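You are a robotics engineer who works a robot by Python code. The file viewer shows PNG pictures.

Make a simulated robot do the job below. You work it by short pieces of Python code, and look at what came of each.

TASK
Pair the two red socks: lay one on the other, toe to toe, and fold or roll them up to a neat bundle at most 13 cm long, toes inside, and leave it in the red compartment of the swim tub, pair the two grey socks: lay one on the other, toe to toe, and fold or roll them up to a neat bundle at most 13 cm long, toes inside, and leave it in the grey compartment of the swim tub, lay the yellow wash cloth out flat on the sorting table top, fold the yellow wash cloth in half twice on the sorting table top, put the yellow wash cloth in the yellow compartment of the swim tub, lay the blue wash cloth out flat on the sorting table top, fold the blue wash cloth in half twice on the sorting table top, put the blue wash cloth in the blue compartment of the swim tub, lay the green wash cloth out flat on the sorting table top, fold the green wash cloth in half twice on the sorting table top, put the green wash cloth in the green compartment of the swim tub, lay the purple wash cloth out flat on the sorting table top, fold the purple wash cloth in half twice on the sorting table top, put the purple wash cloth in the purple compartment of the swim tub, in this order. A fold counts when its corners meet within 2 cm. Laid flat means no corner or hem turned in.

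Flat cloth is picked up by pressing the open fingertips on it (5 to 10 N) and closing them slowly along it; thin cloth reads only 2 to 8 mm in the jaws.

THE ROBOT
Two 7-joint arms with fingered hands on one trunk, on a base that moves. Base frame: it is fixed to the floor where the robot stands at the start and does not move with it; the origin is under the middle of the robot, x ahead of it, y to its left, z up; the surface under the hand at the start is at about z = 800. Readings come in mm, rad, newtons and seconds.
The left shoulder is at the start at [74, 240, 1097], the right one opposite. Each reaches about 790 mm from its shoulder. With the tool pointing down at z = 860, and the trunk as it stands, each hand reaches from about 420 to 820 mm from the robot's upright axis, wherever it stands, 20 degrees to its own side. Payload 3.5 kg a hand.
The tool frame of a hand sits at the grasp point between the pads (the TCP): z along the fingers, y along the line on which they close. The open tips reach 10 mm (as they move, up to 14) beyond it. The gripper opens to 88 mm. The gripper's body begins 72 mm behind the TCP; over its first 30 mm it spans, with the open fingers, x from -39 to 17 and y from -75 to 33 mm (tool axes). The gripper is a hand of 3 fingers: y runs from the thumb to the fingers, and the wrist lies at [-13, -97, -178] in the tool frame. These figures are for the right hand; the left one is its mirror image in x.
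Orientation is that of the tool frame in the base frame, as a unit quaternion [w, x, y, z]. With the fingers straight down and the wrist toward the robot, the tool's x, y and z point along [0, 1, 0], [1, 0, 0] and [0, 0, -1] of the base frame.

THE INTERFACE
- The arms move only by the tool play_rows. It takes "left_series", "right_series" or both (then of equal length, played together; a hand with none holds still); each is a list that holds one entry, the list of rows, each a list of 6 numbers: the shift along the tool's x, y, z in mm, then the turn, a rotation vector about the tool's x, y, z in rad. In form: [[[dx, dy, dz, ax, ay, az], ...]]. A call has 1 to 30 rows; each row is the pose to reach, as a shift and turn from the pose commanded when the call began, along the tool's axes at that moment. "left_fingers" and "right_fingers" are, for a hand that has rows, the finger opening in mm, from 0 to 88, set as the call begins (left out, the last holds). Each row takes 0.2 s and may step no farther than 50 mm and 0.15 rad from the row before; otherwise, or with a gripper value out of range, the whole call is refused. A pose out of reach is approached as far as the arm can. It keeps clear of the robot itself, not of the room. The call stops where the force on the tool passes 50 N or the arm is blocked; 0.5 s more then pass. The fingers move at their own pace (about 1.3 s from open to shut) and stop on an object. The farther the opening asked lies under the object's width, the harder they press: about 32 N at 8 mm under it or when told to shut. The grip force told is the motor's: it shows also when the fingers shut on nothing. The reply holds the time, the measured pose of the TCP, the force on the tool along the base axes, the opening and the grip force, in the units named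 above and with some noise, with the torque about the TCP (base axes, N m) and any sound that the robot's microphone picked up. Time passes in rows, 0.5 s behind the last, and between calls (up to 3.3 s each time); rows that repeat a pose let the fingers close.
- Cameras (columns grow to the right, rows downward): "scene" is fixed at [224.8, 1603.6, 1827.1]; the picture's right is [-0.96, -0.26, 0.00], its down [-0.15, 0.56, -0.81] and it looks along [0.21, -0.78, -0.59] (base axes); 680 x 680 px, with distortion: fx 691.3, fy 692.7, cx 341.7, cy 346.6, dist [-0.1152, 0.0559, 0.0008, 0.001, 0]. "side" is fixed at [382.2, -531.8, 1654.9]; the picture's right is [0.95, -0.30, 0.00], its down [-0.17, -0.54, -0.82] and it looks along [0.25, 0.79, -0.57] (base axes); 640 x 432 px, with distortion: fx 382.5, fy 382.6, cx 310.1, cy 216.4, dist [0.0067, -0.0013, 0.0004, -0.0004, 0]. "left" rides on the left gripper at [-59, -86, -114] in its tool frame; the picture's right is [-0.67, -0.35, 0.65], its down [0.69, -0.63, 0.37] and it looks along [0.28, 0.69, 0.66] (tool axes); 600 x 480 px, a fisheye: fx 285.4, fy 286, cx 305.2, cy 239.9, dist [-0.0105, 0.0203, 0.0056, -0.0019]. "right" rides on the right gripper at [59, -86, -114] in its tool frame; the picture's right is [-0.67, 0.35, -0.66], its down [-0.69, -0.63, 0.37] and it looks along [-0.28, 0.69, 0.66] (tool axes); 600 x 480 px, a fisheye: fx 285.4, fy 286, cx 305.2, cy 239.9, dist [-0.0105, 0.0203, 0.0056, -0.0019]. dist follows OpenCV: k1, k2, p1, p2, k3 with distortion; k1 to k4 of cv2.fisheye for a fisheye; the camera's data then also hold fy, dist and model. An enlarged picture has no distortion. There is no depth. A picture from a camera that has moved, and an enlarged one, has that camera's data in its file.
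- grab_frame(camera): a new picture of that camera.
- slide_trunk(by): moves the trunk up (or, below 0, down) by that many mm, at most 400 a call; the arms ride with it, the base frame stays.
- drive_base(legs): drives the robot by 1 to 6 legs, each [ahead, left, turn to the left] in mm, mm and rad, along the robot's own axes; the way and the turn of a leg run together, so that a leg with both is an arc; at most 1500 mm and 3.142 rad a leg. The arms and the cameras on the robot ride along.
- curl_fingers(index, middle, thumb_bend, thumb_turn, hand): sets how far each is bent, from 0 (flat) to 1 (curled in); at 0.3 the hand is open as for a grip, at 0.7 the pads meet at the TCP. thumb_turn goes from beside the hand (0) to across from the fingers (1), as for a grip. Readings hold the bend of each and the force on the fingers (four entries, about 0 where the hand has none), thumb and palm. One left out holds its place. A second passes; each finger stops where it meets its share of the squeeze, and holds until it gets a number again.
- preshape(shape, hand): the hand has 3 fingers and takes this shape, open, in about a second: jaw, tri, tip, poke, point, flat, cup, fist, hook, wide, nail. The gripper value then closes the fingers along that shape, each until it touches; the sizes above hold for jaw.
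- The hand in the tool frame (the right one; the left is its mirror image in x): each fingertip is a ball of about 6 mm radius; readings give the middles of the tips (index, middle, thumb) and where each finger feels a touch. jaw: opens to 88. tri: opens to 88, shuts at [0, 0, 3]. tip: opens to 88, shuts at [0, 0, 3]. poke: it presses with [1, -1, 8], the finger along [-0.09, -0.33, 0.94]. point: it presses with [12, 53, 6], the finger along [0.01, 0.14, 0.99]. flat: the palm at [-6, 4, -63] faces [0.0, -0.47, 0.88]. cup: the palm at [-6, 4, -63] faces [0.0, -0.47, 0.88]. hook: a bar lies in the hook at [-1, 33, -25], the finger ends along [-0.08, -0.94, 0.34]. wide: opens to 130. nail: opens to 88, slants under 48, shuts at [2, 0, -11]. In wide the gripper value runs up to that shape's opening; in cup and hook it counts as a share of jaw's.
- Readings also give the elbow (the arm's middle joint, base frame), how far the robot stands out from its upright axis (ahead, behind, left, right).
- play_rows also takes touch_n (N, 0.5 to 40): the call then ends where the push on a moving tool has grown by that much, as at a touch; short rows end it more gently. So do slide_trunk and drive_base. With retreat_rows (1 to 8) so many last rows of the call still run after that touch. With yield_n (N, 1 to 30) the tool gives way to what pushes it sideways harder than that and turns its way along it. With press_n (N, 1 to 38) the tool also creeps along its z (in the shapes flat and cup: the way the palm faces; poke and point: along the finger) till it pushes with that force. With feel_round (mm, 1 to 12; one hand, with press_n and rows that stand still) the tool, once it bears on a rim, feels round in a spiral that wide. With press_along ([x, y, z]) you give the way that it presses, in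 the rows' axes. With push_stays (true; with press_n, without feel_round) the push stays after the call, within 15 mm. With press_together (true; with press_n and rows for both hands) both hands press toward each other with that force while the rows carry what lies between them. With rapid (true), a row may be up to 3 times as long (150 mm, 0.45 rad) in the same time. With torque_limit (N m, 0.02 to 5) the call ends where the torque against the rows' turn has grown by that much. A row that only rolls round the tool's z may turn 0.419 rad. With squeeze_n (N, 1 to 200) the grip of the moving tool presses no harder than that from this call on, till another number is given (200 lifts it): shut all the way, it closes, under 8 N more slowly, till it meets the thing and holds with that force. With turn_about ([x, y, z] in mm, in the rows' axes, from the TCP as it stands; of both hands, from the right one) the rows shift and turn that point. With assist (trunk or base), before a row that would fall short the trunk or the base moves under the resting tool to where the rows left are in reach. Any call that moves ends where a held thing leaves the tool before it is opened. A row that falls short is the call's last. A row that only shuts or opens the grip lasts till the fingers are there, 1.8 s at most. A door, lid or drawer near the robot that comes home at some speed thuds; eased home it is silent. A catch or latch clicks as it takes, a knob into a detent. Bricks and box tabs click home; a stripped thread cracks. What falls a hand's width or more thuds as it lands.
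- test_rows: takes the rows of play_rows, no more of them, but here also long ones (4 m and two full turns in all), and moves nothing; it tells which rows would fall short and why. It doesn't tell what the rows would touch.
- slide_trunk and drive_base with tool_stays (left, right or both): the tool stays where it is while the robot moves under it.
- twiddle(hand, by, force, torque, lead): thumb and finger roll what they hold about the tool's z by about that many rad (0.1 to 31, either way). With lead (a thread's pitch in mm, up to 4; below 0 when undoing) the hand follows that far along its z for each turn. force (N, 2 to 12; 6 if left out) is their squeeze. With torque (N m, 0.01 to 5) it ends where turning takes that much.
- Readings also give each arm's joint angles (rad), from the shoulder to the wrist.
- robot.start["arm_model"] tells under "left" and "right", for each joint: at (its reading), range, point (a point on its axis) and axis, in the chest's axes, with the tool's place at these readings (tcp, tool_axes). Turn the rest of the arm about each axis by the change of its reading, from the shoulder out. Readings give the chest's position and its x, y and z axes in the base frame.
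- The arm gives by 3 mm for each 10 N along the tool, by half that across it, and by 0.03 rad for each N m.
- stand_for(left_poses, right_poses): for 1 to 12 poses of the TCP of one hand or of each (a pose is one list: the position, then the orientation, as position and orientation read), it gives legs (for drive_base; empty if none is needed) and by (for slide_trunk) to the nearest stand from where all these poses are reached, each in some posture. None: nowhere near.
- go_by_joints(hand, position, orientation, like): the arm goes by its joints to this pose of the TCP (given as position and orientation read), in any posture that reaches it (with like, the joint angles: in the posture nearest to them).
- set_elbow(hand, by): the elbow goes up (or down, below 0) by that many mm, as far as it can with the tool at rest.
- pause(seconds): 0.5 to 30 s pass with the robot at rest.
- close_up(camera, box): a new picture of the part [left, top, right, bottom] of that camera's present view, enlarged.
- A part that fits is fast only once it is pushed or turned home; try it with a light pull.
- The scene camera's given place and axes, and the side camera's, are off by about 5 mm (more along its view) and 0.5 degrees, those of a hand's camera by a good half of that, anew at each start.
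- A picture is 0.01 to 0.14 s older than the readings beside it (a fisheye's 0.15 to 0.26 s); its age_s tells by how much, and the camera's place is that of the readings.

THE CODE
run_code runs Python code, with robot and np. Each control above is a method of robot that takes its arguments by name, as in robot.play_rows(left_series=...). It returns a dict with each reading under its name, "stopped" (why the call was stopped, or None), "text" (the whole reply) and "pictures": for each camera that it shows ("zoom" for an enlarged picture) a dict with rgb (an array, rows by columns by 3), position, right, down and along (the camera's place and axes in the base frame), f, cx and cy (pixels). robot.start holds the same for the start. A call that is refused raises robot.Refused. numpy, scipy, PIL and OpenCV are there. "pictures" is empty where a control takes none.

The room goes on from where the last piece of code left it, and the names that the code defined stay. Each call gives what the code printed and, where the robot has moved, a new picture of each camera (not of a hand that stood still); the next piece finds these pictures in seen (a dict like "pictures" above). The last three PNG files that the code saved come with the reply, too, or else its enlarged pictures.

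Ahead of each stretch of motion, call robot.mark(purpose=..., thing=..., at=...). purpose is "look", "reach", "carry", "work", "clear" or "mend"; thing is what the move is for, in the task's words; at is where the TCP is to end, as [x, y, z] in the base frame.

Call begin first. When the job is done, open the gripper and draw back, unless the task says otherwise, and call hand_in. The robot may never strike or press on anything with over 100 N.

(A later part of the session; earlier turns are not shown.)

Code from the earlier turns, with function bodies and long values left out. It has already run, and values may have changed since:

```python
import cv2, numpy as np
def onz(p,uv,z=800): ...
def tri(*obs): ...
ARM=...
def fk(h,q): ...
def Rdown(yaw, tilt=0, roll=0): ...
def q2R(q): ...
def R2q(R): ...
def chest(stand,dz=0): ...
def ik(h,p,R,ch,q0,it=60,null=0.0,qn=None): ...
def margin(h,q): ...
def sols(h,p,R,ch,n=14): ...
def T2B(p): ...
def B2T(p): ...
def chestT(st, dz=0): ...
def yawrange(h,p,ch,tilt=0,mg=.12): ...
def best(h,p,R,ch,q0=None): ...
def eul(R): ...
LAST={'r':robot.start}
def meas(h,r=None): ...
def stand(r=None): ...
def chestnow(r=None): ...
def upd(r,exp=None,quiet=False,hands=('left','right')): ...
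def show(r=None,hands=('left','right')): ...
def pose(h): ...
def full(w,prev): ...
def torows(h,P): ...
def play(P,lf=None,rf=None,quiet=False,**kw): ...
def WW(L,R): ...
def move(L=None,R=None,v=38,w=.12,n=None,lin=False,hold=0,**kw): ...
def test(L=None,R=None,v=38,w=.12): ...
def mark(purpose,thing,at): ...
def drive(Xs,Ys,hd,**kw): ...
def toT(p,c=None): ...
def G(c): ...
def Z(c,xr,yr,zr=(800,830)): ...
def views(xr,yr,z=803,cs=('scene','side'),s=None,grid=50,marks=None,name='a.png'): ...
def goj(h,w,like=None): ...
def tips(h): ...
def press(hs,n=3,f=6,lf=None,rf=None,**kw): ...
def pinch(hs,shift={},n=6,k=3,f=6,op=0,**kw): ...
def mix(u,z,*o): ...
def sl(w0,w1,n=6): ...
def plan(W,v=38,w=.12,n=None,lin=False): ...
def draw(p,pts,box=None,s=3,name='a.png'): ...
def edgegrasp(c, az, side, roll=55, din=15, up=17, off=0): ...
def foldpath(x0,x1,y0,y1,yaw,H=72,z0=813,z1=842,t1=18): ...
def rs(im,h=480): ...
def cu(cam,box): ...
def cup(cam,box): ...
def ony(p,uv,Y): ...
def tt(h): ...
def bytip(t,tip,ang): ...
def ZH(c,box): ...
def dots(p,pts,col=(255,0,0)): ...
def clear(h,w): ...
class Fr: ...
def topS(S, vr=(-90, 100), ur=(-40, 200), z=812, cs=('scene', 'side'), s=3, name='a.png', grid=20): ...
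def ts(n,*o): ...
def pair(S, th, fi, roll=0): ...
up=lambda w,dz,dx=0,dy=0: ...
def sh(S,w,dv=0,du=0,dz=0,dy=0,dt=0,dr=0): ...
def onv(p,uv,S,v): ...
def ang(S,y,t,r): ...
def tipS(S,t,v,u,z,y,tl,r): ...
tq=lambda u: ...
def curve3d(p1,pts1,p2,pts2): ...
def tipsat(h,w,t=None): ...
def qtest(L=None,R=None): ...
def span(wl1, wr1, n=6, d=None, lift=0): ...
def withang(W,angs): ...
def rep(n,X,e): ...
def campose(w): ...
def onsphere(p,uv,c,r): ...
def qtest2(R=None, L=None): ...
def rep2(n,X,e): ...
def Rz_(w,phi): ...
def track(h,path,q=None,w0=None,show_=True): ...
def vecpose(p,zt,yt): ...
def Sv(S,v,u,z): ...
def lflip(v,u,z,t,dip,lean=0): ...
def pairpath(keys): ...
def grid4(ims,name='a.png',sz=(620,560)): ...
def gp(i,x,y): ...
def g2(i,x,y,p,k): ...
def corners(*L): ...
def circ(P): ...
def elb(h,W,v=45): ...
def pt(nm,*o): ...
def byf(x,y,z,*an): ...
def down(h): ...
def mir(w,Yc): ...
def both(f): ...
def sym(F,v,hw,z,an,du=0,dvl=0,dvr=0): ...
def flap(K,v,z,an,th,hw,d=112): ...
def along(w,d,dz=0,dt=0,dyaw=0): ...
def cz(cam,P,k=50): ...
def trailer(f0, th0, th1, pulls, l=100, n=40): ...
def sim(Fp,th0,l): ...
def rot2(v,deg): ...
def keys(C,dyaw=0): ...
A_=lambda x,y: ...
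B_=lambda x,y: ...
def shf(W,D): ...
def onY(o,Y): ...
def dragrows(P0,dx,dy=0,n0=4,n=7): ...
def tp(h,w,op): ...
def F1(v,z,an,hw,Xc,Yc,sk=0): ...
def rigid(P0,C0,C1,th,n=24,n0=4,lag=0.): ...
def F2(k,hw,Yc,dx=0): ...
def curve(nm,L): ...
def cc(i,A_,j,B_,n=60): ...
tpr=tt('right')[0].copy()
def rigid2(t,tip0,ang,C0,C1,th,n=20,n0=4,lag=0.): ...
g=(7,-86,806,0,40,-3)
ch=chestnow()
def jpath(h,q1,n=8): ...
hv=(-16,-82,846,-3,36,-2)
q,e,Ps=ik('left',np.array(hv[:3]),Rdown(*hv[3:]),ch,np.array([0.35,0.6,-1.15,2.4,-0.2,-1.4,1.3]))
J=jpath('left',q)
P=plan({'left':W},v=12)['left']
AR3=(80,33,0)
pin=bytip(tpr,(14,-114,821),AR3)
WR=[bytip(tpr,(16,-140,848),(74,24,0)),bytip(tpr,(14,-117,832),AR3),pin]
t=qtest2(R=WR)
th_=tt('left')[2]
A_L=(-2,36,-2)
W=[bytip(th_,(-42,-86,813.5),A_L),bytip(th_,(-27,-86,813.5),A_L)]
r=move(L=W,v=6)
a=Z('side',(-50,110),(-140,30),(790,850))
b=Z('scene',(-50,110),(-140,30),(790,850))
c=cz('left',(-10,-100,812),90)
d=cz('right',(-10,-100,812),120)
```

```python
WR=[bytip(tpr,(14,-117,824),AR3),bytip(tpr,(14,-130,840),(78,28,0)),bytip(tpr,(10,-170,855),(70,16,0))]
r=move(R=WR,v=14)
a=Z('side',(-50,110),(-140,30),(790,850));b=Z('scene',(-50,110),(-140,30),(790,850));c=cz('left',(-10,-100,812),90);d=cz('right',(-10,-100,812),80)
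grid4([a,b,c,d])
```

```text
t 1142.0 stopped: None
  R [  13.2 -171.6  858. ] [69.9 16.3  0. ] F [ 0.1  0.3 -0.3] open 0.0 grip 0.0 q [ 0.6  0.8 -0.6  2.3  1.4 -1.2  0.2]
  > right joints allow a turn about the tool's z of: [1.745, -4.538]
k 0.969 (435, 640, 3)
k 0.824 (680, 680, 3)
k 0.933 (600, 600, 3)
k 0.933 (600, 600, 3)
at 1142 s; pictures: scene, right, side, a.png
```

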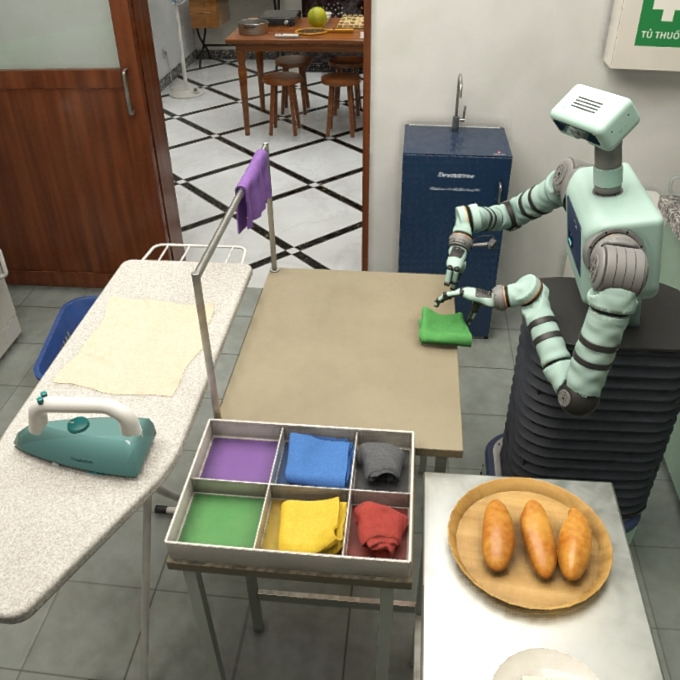

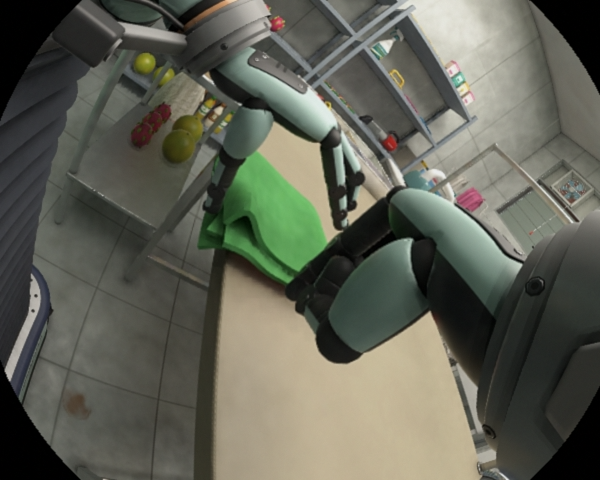

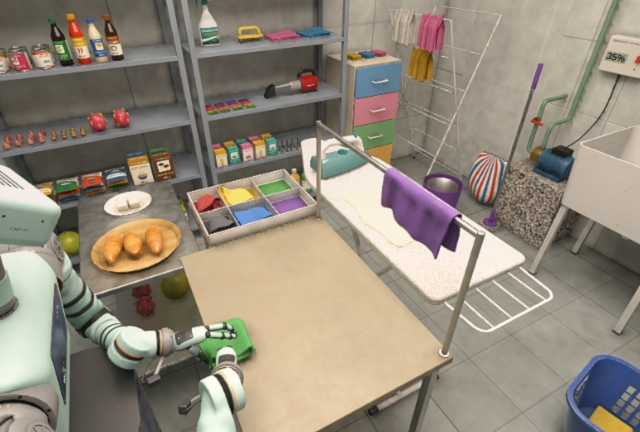

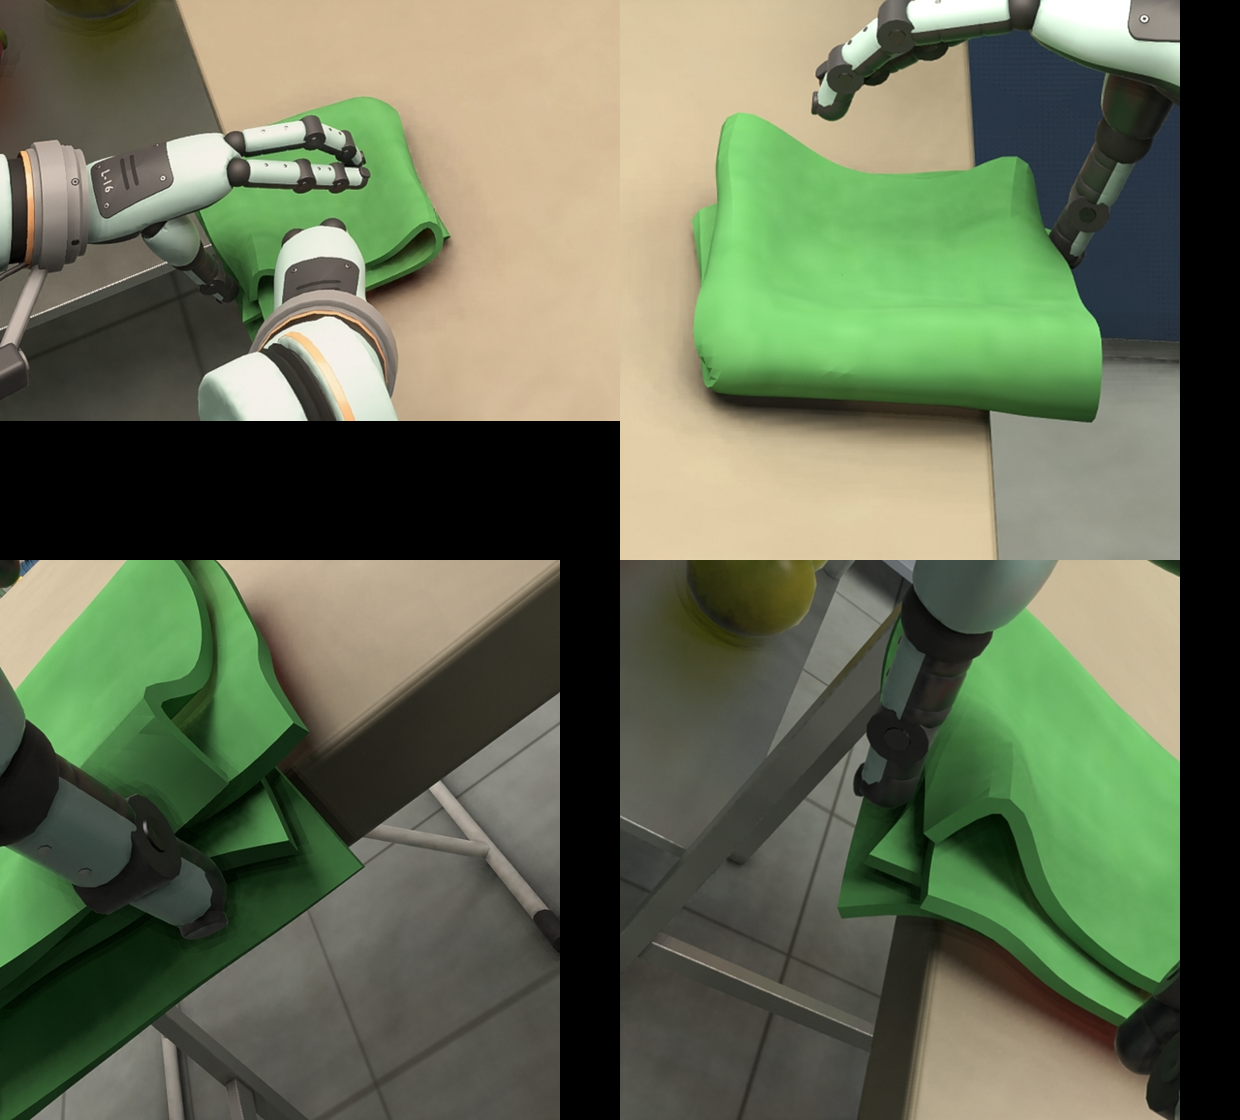

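```python
pt('ruck',gp(2,150,688),gp(3,1005,797));pt('T1',gp(2,228,780),gp(3,924,835));pt('T2',gp(2,297,724),gp(3,923,897))
AR4=(82,42,0)
WR=[bytip(tpr,(0,-130,852),(78,32,0)),bytip(tpr,(-6,-102,846),AR4),bytip(tpr,(-3,-99,834),AR4),bytip(tpr,(4,-99,824),AR4)]
t=qtest2(R=WR);print(t);assert 'every row' in t
print(clear('right',WR[-1]))
r=move(R=WR,v=12)
print(tips('right').round())
a=Z('side',(-50,110),(-140,30),(790,850));b=Z('scene',(-50,110),(-140,30),(790,850));c=cz('left',(-10,-100,812),90);d=cz('right',(-10,-100,812),120)
grid4([a,b,c,d])
```

```text
ruck [  -9. -103.  838.] [0.3, 0.3]
T1 [ -15. -102.  816.] [0.6, 0.6]
T2 [ -12. -118.  814.] [0.6, 0.6]
every row is in reach
('body low', array([  30.6, -209.8,  829.2]), 'wrist', array([  -7.3, -292.6,  893.3]), 'cam', array([ -71.5, -232.1,  853.1]))
t 1144.2 stopped: None
  R [   7.1 -100.7  826.8] [81.8 42.2  0.2] F [-1.1 -0.8  0.6] open 0.0 grip 0.1 q [ 0.4  0.5 -0.6  2.   1.8 -0.9 -0.8]
  > right joints allow a turn about the tool's z of: [1.396, -6.283]
[[   5.  -99.  825.]
 [  11. -131.  854.]
 [  -1. -124.  850.]]
k 0.969 (435, 640, 3)
k 0.824 (680, 680, 3)
k 0.933 (600, 600, 3)
k 0.933 (600, 600, 3)
at 1144 s; pictures: scene, right, side, a.png
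```

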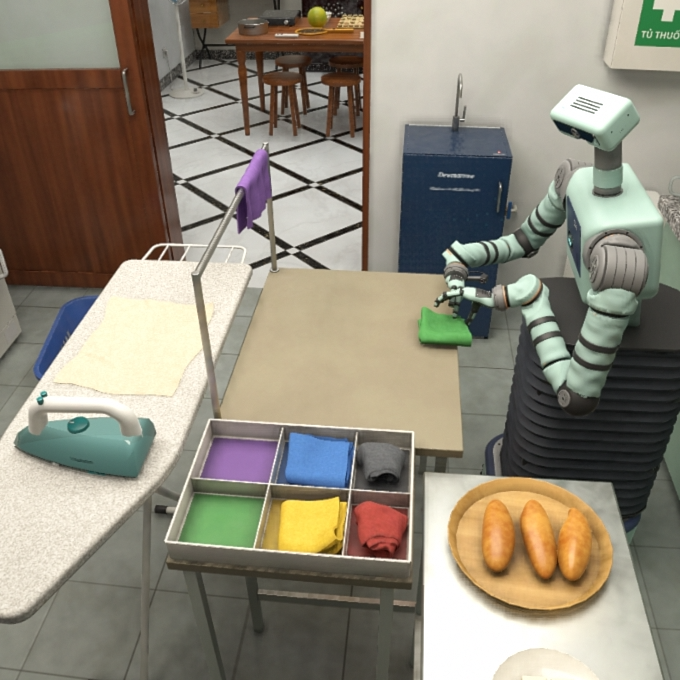

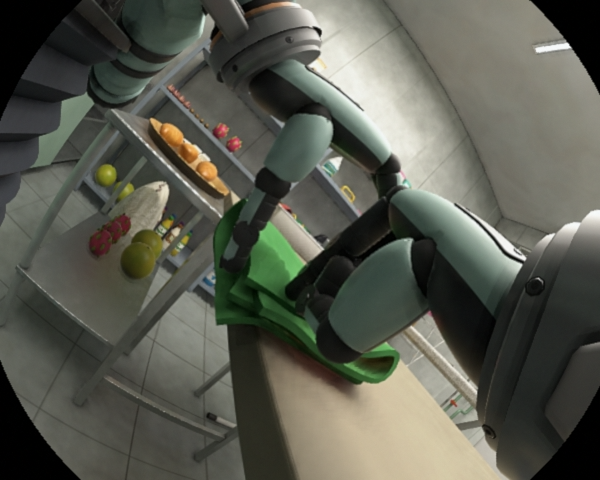

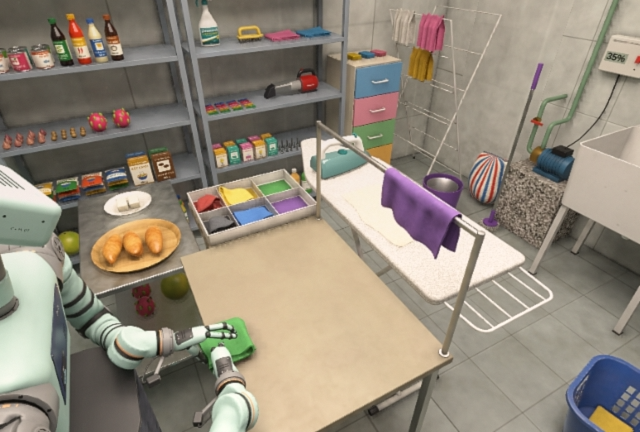

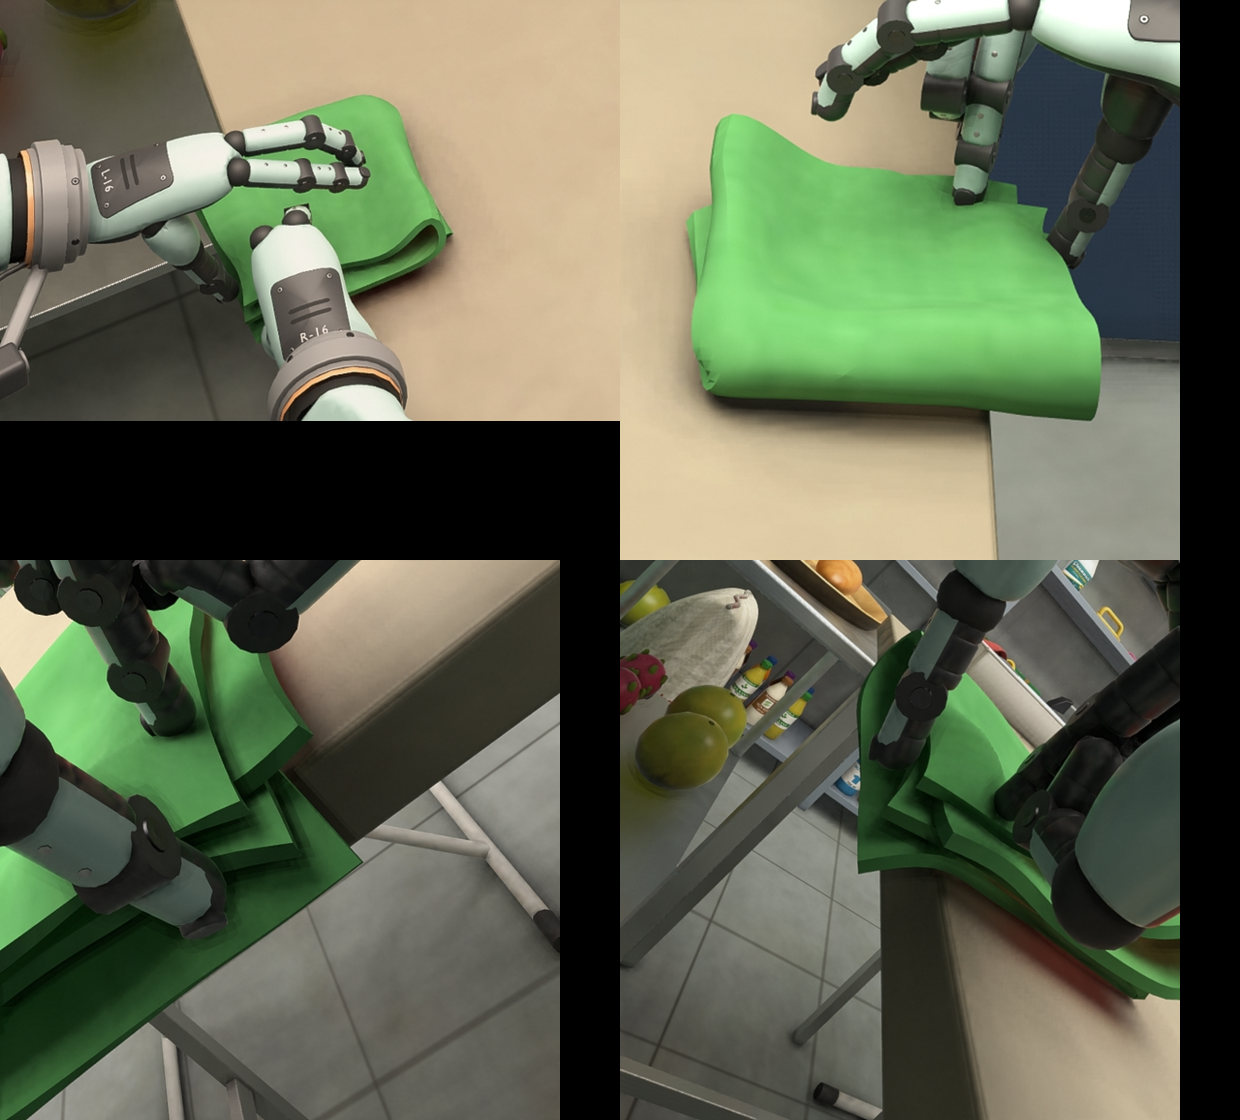

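```python
mark('work','green wash cloth',(9,-96,822))
l=pose('left')
pin=bytip(tpr,(23,-95,826),AR4)
r=move(L=[up(l,0,-10),up(l,0,-22),up(l,0,-29)],R=[bytip(tpr,(8,-99,833),AR4),bytip(tpr,(20,-96,833),AR4),pin],v=9,quiet=True)
r=play({'right':dragrows(pin,-15,0,n0=5,n=5)},press_n=2.5,press_along=down('right'))
print(tips('right')[0].round())
WR=[up(pose('right'),9,0,-2),bytip(tpr,(8,-135,848),(78,30,0)),bytip(tpr,(5,-185,855),(70,16,0))]
r=move(R=WR,v=20)
a=Z('side',(-50,110),(-140,30),(790,850));b=Z('scene',(-50,110),(-140,30),(790,850));c=cz('left',(-20,-100,812),90);d=cz('right',(-20,-100,812),70)
grid4([a,b,c,d])
```

```text
t 1148.5 stopped: None
  R [ 10.  -96.6 825. ] [81.9 42.1  0.1] F [-2.  -0.1 -0.3] open 0.0 grip 0.0 q [ 0.4  0.5 -0.6  2.   1.8 -0.9 -0.8]
  > right joints allow a turn about the tool's z of: [1.396, -6.283]
[  8. -95. 823.]
t 1150.7 stopped: None
  R [   6.9 -187.6  855.9] [70.2 16.2 -0.1] F [ 0.5 -0.3 -0.7] open 0.0 grip 0.1 q [ 0.5  0.9 -0.5  2.3  1.4 -1.1  0.1]
  > right joints allow a turn about the tool's z of: [1.745, -4.538]
k 0.969 (435, 640, 3)
k 0.824 (680, 680, 3)
k 0.933 (600, 600, 3)
k 0.933 (600, 600, 3)
at 1154 s; pictures: scene, right, left, side, a.png
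```

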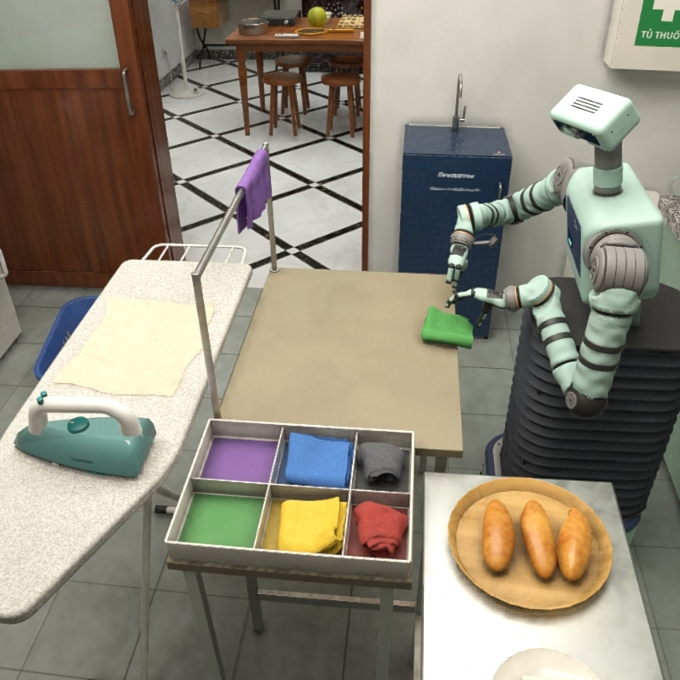

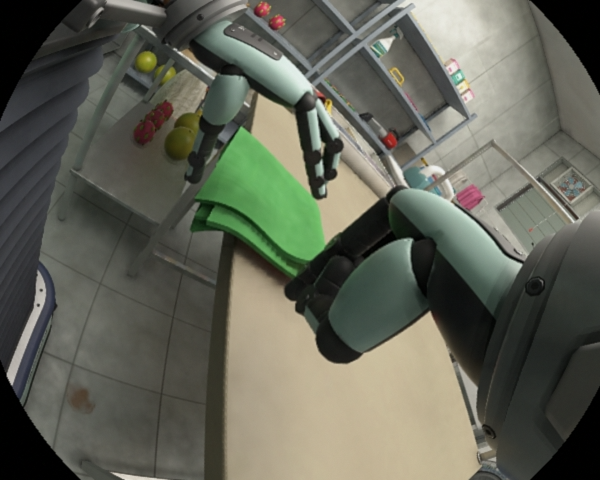

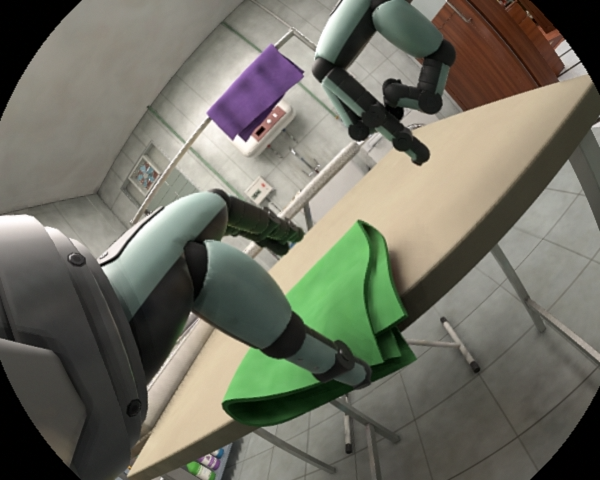

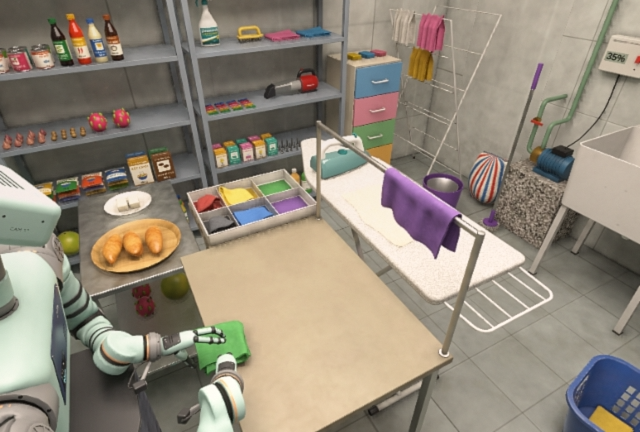

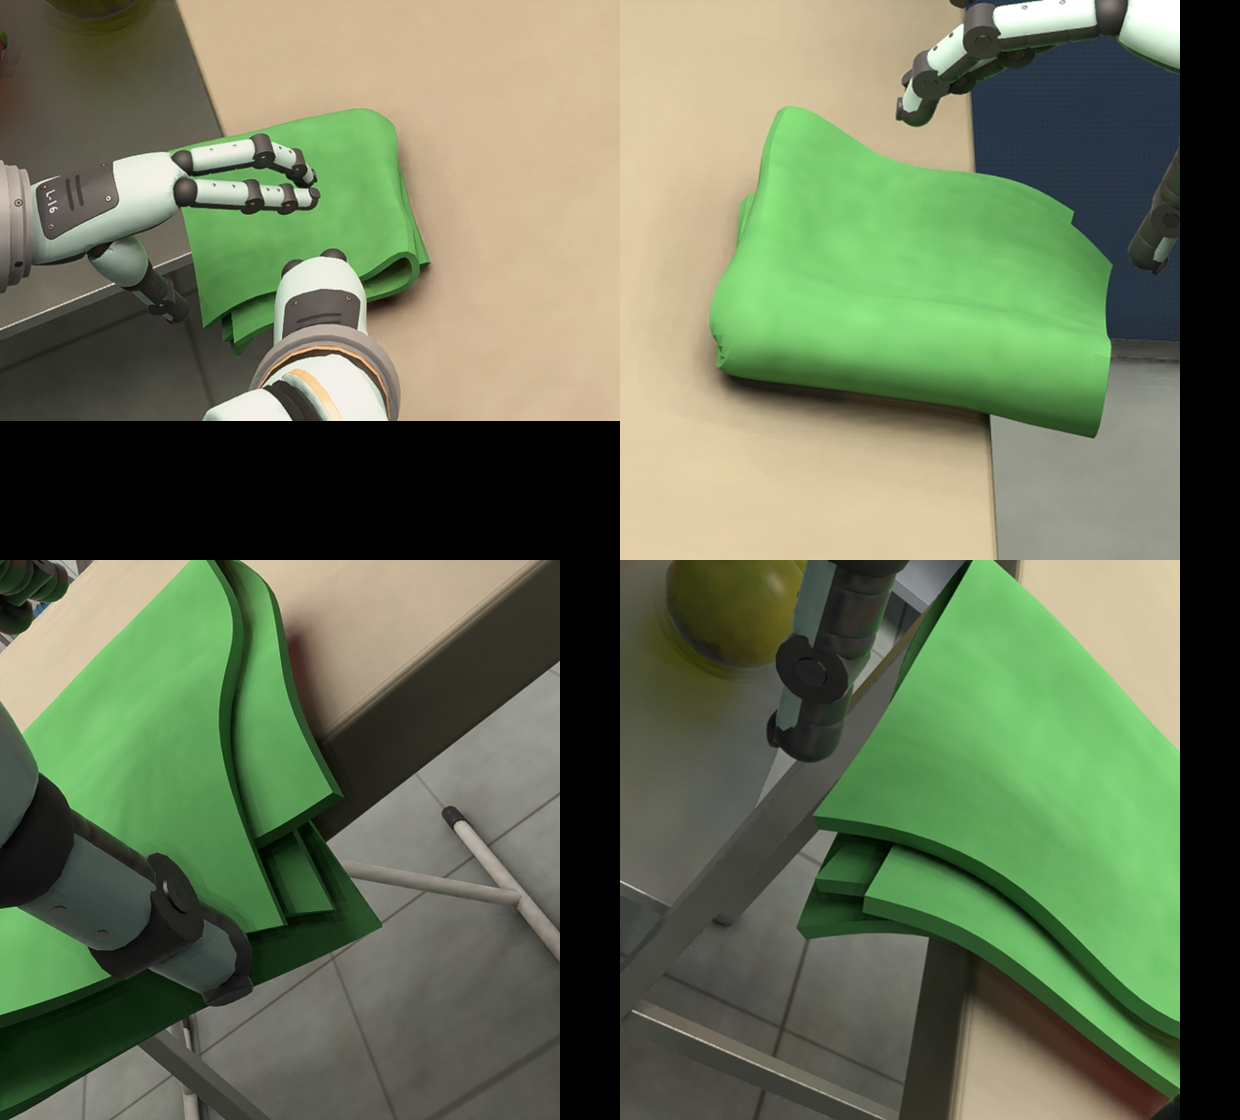

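```python
P0=corners((gp(2,283,924),gp(3,814,815)),(gp(2,335,792),gp(3,864,896)),(gp(2,328,909),gp(3,816,880)),(gp(2,381,925),gp(3,798,926)))
pt('Ctop',gp(0,405,255),gp(1,790,107));print('Cbot',onz(*gp(0,430,263),803).round(),'loop near',onz(*gp(1,1095,436),803).round(),'loop far',onz(*gp(1,722,372),806).round())
print(pose('left'))
```

```text
T1 [-43.5 -94.2 800.1] [0.2, 0.2]
T2 [ -31.  -116.6  806.2] [0.2, 0.2]
T3 [-35.1 -99.8 789.6] [0.3, 0.3]
T4 [ -32.3 -104.   777.9] [0.2, 0.2]
{'12': (26, 26), '13': (15, 10), '14': (27, 15), '23': (24, 17), '24': (31, 13), '34': (13, 5)}
Ctop [  65. -130.  837.] [0.5, 0.5]
Cbot [  81. -117.  803.] loop near [-35.   6. 803.] loop far [ 87. -14. 806.]
[-16.3 -87.6 845.   -2.   36.   -2. ]
at 1154 s; pictures: none, as the robot has not moved
```

```python
W=[(-20,-82,822,-6,41,-3),(-16,-80,802,-8,45,-3),(7,-83,799,-8,46,-3)]
for w in W: print(tp('left',w,82).round().tolist(),clear('left',w)[1].round(),clear('left',w)[3].round())
P=plan({'left':W},v=13)['left'];t=robot.test_rows(left_series=[torows('left',P)])['text'];print(t[:200]);assert 'every row' in t
mark('reach','green wash cloth',W[-1])
r=play({'left':P})
print(tips('left').round(),B2T(r['left_elbow']).round())
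a=Z('side',(-50,110),(-140,30),(770,850));b=Z('scene',(-50,110),(-140,30),(770,850));c=cz('left',(-15,-90,800),100);d=cz('right',(-15,-90,800),80)
grid4([a,b,c,d])
```

```text
[[17.0, -91.0, 851.0], [19.0, -77.0, 850.0], [-54.0, -79.0, 789.0]] [-117.  -29.  826.] [-206.  -40.  892.]
[[19.0, -90.0, 833.0], [21.0, -76.0, 833.0], [-47.0, -76.0, 766.0]] [-111.  -23.  798.] [-205.  -31.  859.]
[[41.0, -93.0, 831.0], [44.0, -79.0, 830.0], [-24.0, -79.0, 763.0]] [-88. -26. 794.] [-183.  -34.  852.]
every row is in reach
left fingertips at the last pose, as now bent (base frame): [[370.0, 108.0, 830.0], [371.0, 122.0, 831.0], [300.0, 110.0, 761.0]]
t 1157.7 stopped: None
  L [  7.1 -84.1 798.3] [-7.7 45.7 -3.2] F [-0.5  0.1  0.9] open 81.9 grip 0.1 q [ 0.3  0.5 -1.2  2.2 -0.7 -1.4  1.8]
  > left joints allow a turn about the tool's z of: [2.967, -0.873]
[[ 41. -94. 831.]
 [ 45. -80. 832.]
 [-27. -80. 761.]] [-261.  243.  832.]
k 0.969 (435, 640, 3)
k 0.824 (680, 680, 3)
k 0.933 (600, 600, 3)
k 0.933 (600, 600, 3)
at 1161 s; pictures: scene, left, side, a.png
```

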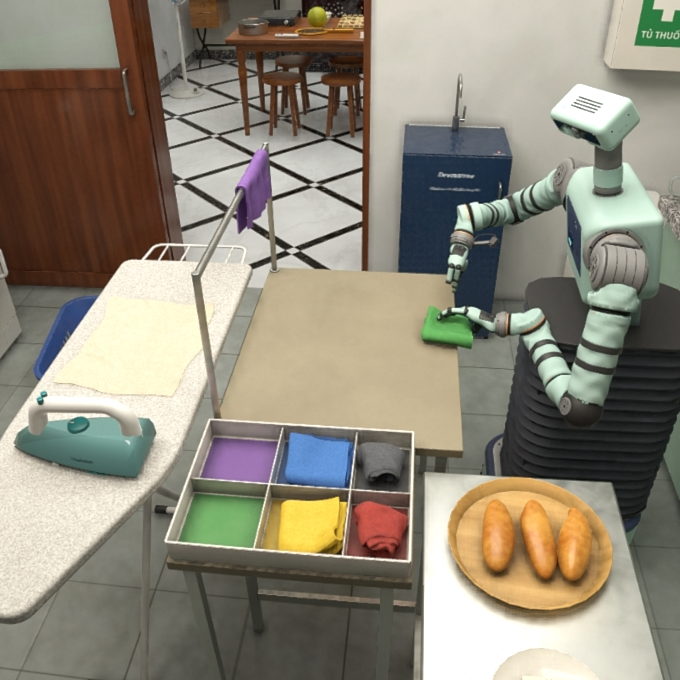

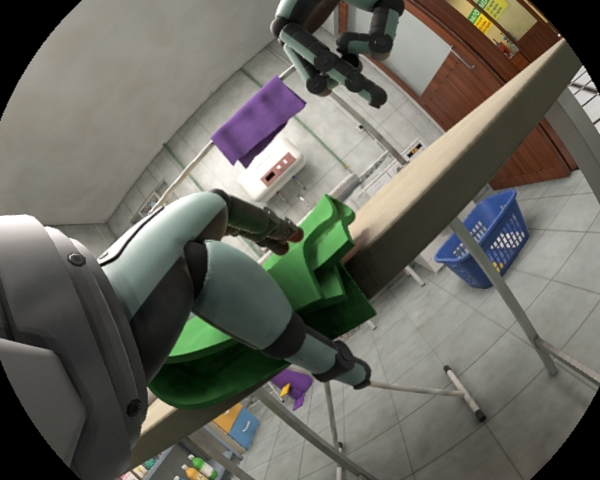

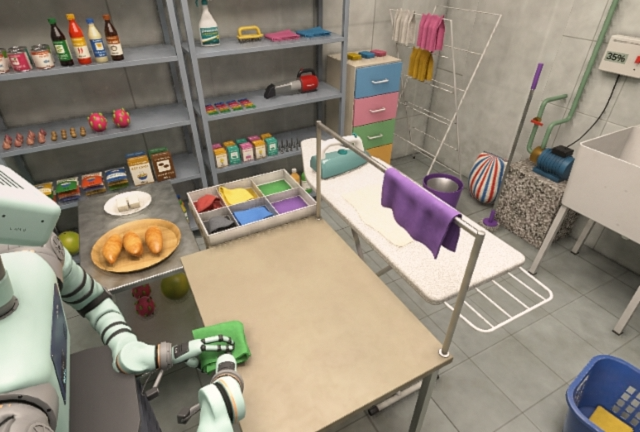

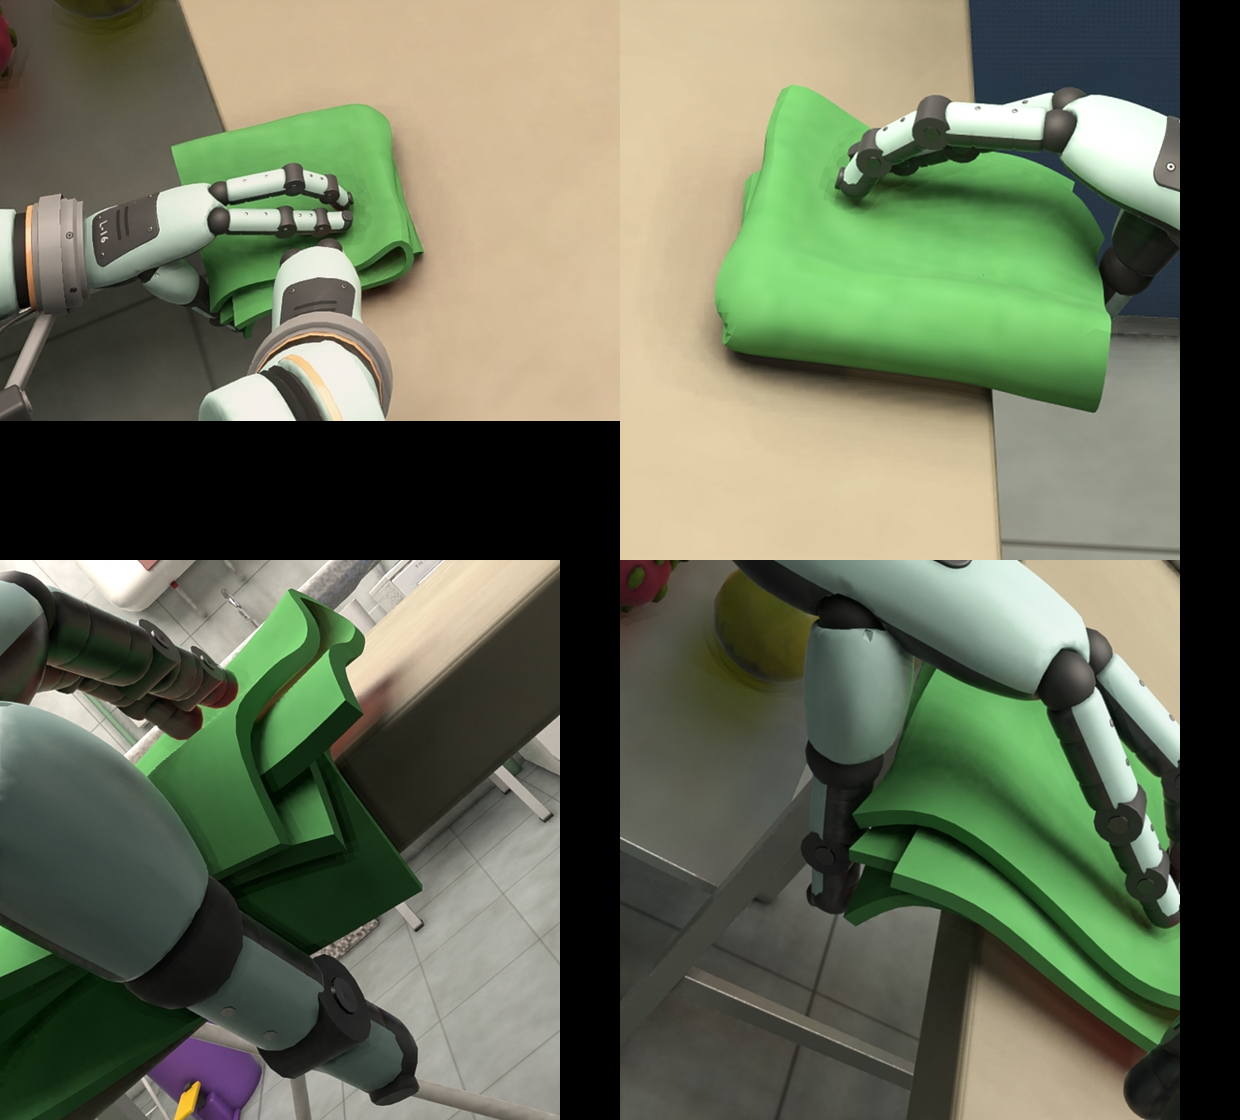

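```python
P0=corners((gp(2,279,845),gp(3,854,813)),(gp(2,351,700),gp(3,891,878)),(gp(2,334,835),gp(3,849,849)),(gp(2,421,887),gp(3,845,916)))
pt('thumb IP side',gp(2,343,992),gp(3,822,855))
l=pose('left');Rl=Rdown(*l[3:]);print(l)
X_=tri(gp(2,343,992),gp(3,822,855))[0];print(Rl.T@(X_-l[:3]))
print(onY(gp(2,322,948),-82).round(),onY(gp(2,200,1018),-50).round(),onY(gp(2,180,940),-80).round(),Rl.T@(onY(gp(2,180,940),-80)-l[:3]))
for tl in (58,66):
    W=[(-4,-82,800,-8,52,-3),(-2,-82,799,-8,tl,-3),(8,-83,799,-8,tl,-3)]
    print(tl,tp('left',W[-1],82).round().tolist(),clear('left',W[-1]));P=plan({'left':W},v=13)['left'];print(robot.test_rows(left_series=[torows('left',P)])['text'][:200])
```

```text
T1 [-40.  -92.5 799.6] [0.3, 0.3]
T2 [ -29.6 -115.8  807.2] [0.2, 0.2]
T3 [-36.7 -99.4 794.3] [0.1, 0.1]
T4 [ -26.2 -102.7  775.8] [0.2, 0.2]
{'12': (27, 25), '13': (9, 8), '14': (29, 17), '23': (22, 18), '24': (34, 14), '34': (22, 11)}
thumb IP side [-36. -83. 774.] [0.2, 0.2]
[  7. -83. 799.  -8.  46.  -3.]
[ -7.2 -47.4 -13.4]
[-23. -82. 778.] [-10. -50. 779.] [-61. -80. 802.] [ -9.2 -44.7 -50.8]
58 [[35.0, -92.0, 838.0], [37.0, -78.0, 837.0], [-14.0, -80.0, 757.0]] ('body low', array([-84.1, -26.9, 772.4]), 'wrist', array([-188.5,  -32.9,  810.6]), 'cam', array([-142.7, -115.3,  788. ]))
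every row is in reach
left fingertips at the last pose, as now bent (base frame): [[363.0, 108.0, 836.0], [365.0, 122.0, 838.0], [310.0, 111.0, 754.0]]
66 [[29.0, -91.0, 841.0], [32.0, -77.0, 841.0], [-8.0, -81.0, 754.0]] ('body low', array([-79.5, -27.6, 758.9]), 'wrist', array([-188.2,  -32.9,  782.4]), 'cam', array([-139.8, -115.7,  768. ]))
every row is in reach
left fingertips at the last pose, as now bent (base frame): [[358.0, 108.0, 840.0], [359.0, 122.0, 841.0], [316.0, 111.0, 751.0]]
at 1163 s; pictures: scene, side
```

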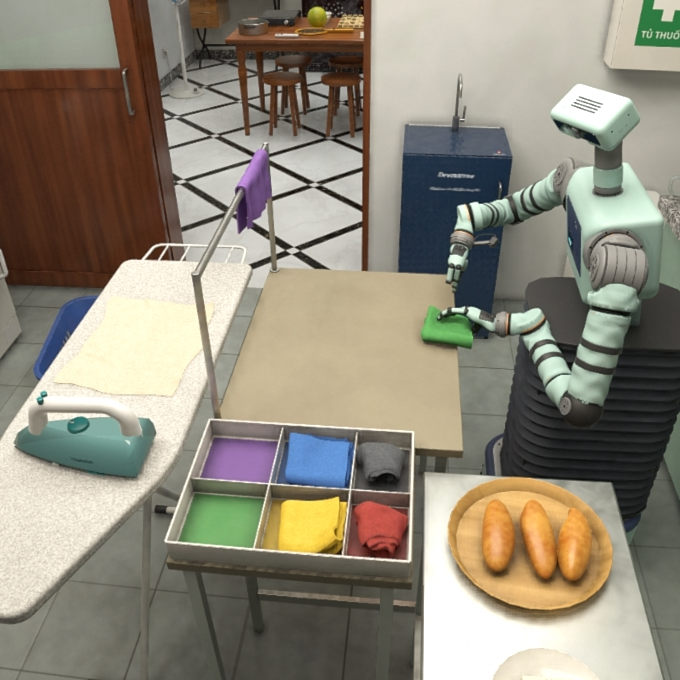

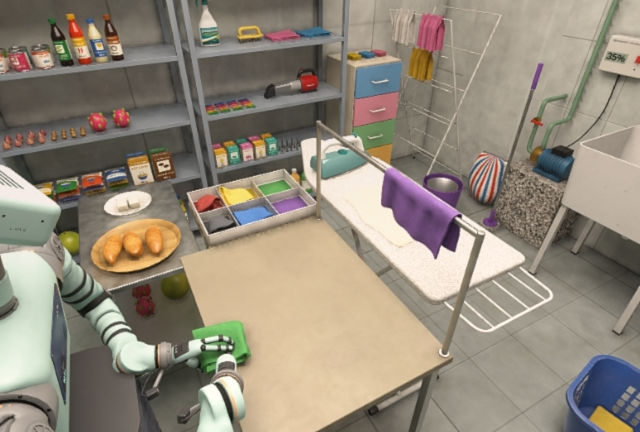

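```python
W=[(2,-82,796,-8,54,-3),(9,-83,796,-8,62,-3)]
P=plan({'left':W},v=10)['left'];t=robot.test_rows(left_series=[torows('left',P)])['text'];print(t[:100]);assert 'every row' in t
r=play({'left':P},quiet=True)
print(tips('left').round())
r=move(L=[(-1,-82,812,-8,57,-3)],n=7,lin=True,lf=42,hold=1)
print(tips('left').round())
a=Z('side',(-50,110),(-140,30),(770,850));b=Z('scene',(-50,110),(-140,30),(770,850));c=cz('left',(-15,-90,800),100);d=cz('right',(-15,-90,800),80)
grid4([a,b,c,d])
```

```text
every row is in reach
left fingertips at the last pose, as now bent (base frame): [[361.0, 108.0, 83
[[ 32. -93. 835.]
 [ 36. -79. 837.]
 [-14. -82. 749.]]
t 1169.1 stopped: None
  L [ -0.6 -82.3 811.7] [-8.  56.9 -3.1] F [-0.7  0.  -0.7] open 25.2 grip 1.5 q [ 0.3  0.5 -1.2  2.1 -1.  -1.4  1.9]
  > left joints allow a turn about the tool's z of: [3.142, -0.873]
[[ 11. -90. 825.]
 [ 14. -75. 825.]
 [ -8. -81. 797.]]
k 0.969 (435, 640, 3)
k 0.824 (680, 680, 3)
k 0.933 (600, 600, 3)
k 0.933 (600, 600, 3)
at 1169 s; pictures: scene, left, side, a.png
```

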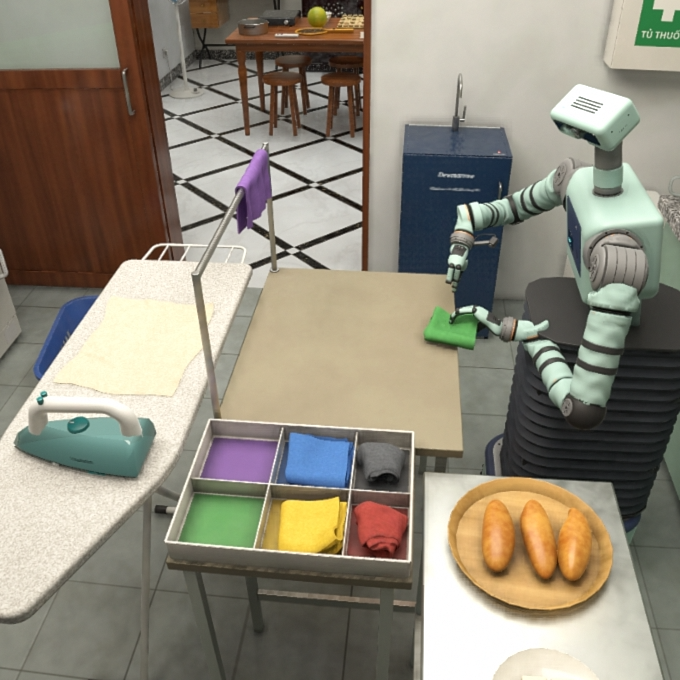

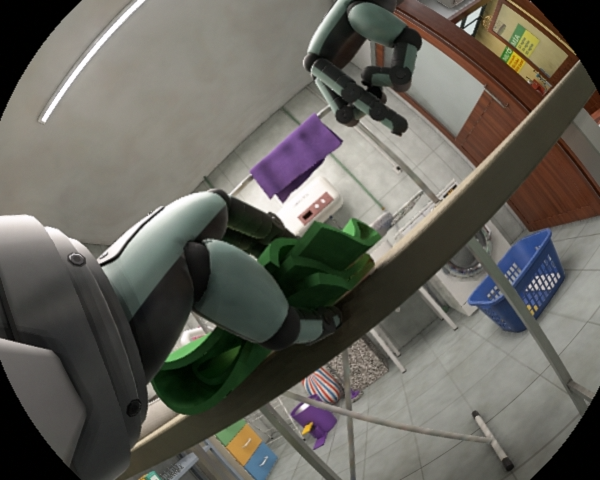

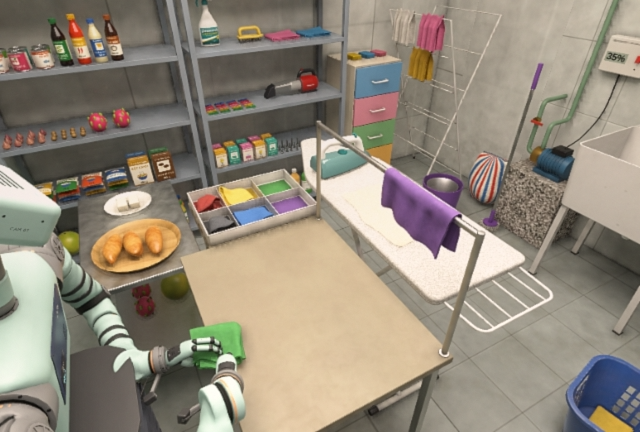

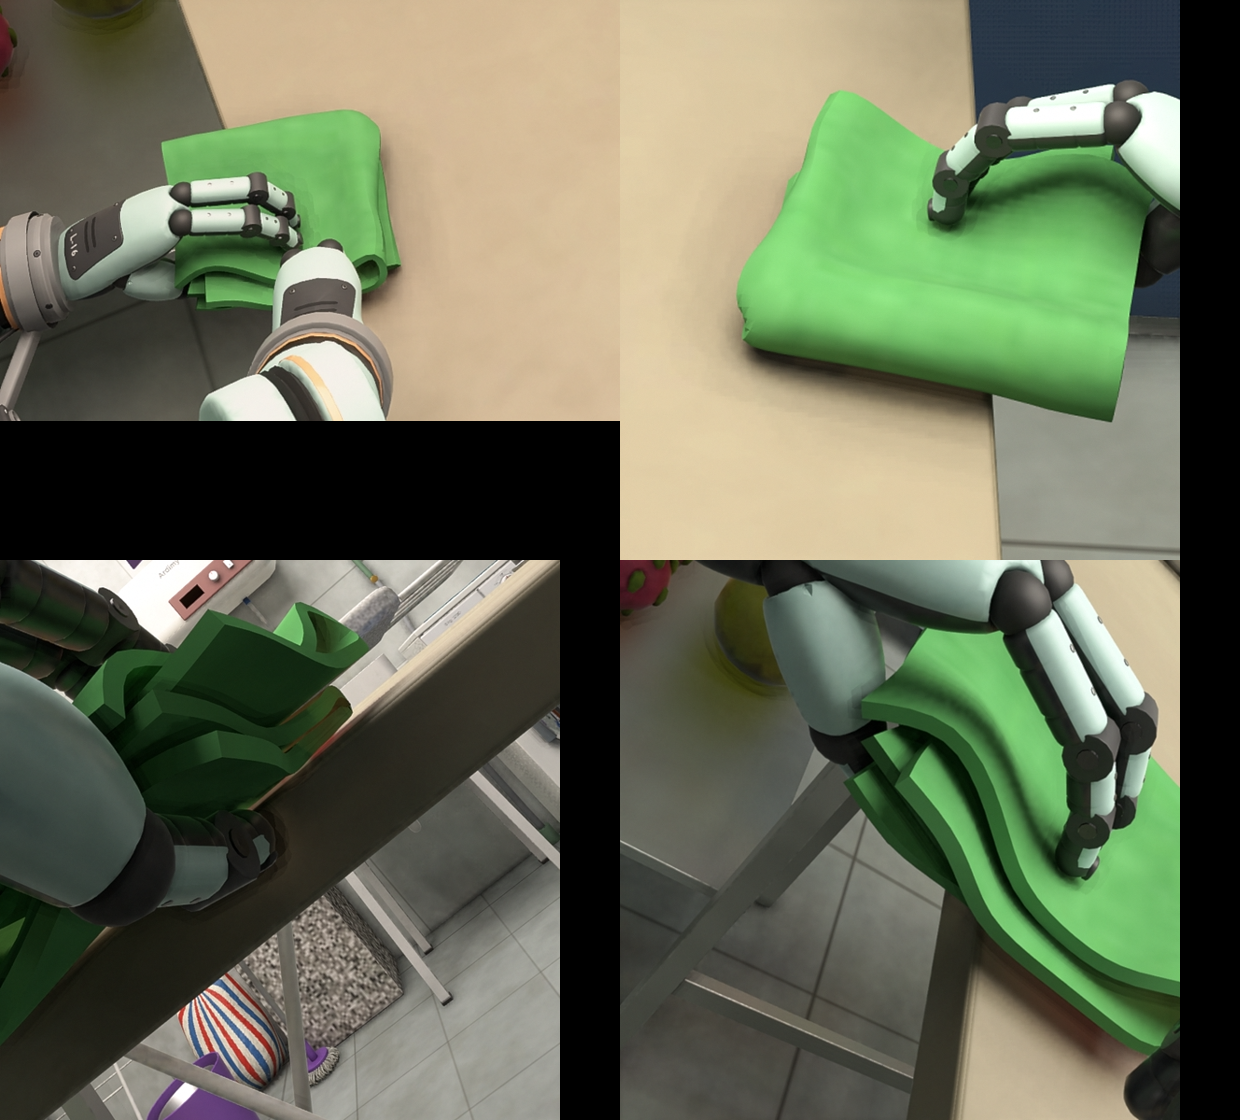

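```python
r=move(L=[(-3,-82,826,-10,46,-3)],n=4,lin=True,lf=0,hold=3)
print(tips('left').round())
a=Z('side',(-60,100),(-140,30),(790,860));b=Z('scene',(-60,100),(-140,30),(790,860));c=cz('left',(-20,-90,830),110);d=cz('right',(-15,-90,825),80)
grid4([a,b,c,d])
```

```text
t 1171.0 stopped: None
  L [ -0.7 -80.2 824. ] [-10.   46.1  -2.7] F [0.1 0.2 0.8] open 16.4 grip 13.7 q [ 0.3  0.5 -1.2  2.3 -0.7 -1.4  1.7]
  > left joints allow a turn about the tool's z of: [2.967, -0.873]
[[  9. -87. 831.]
 [ 11. -74. 830.]
 [ -7. -80. 816.]]
k 0.969 (435, 640, 3)
k 0.824 (680, 680, 3)
k 0.933 (600, 600, 3)
k 0.933 (600, 600, 3)
at 1171 s; pictures: scene, left, side, a.png
```

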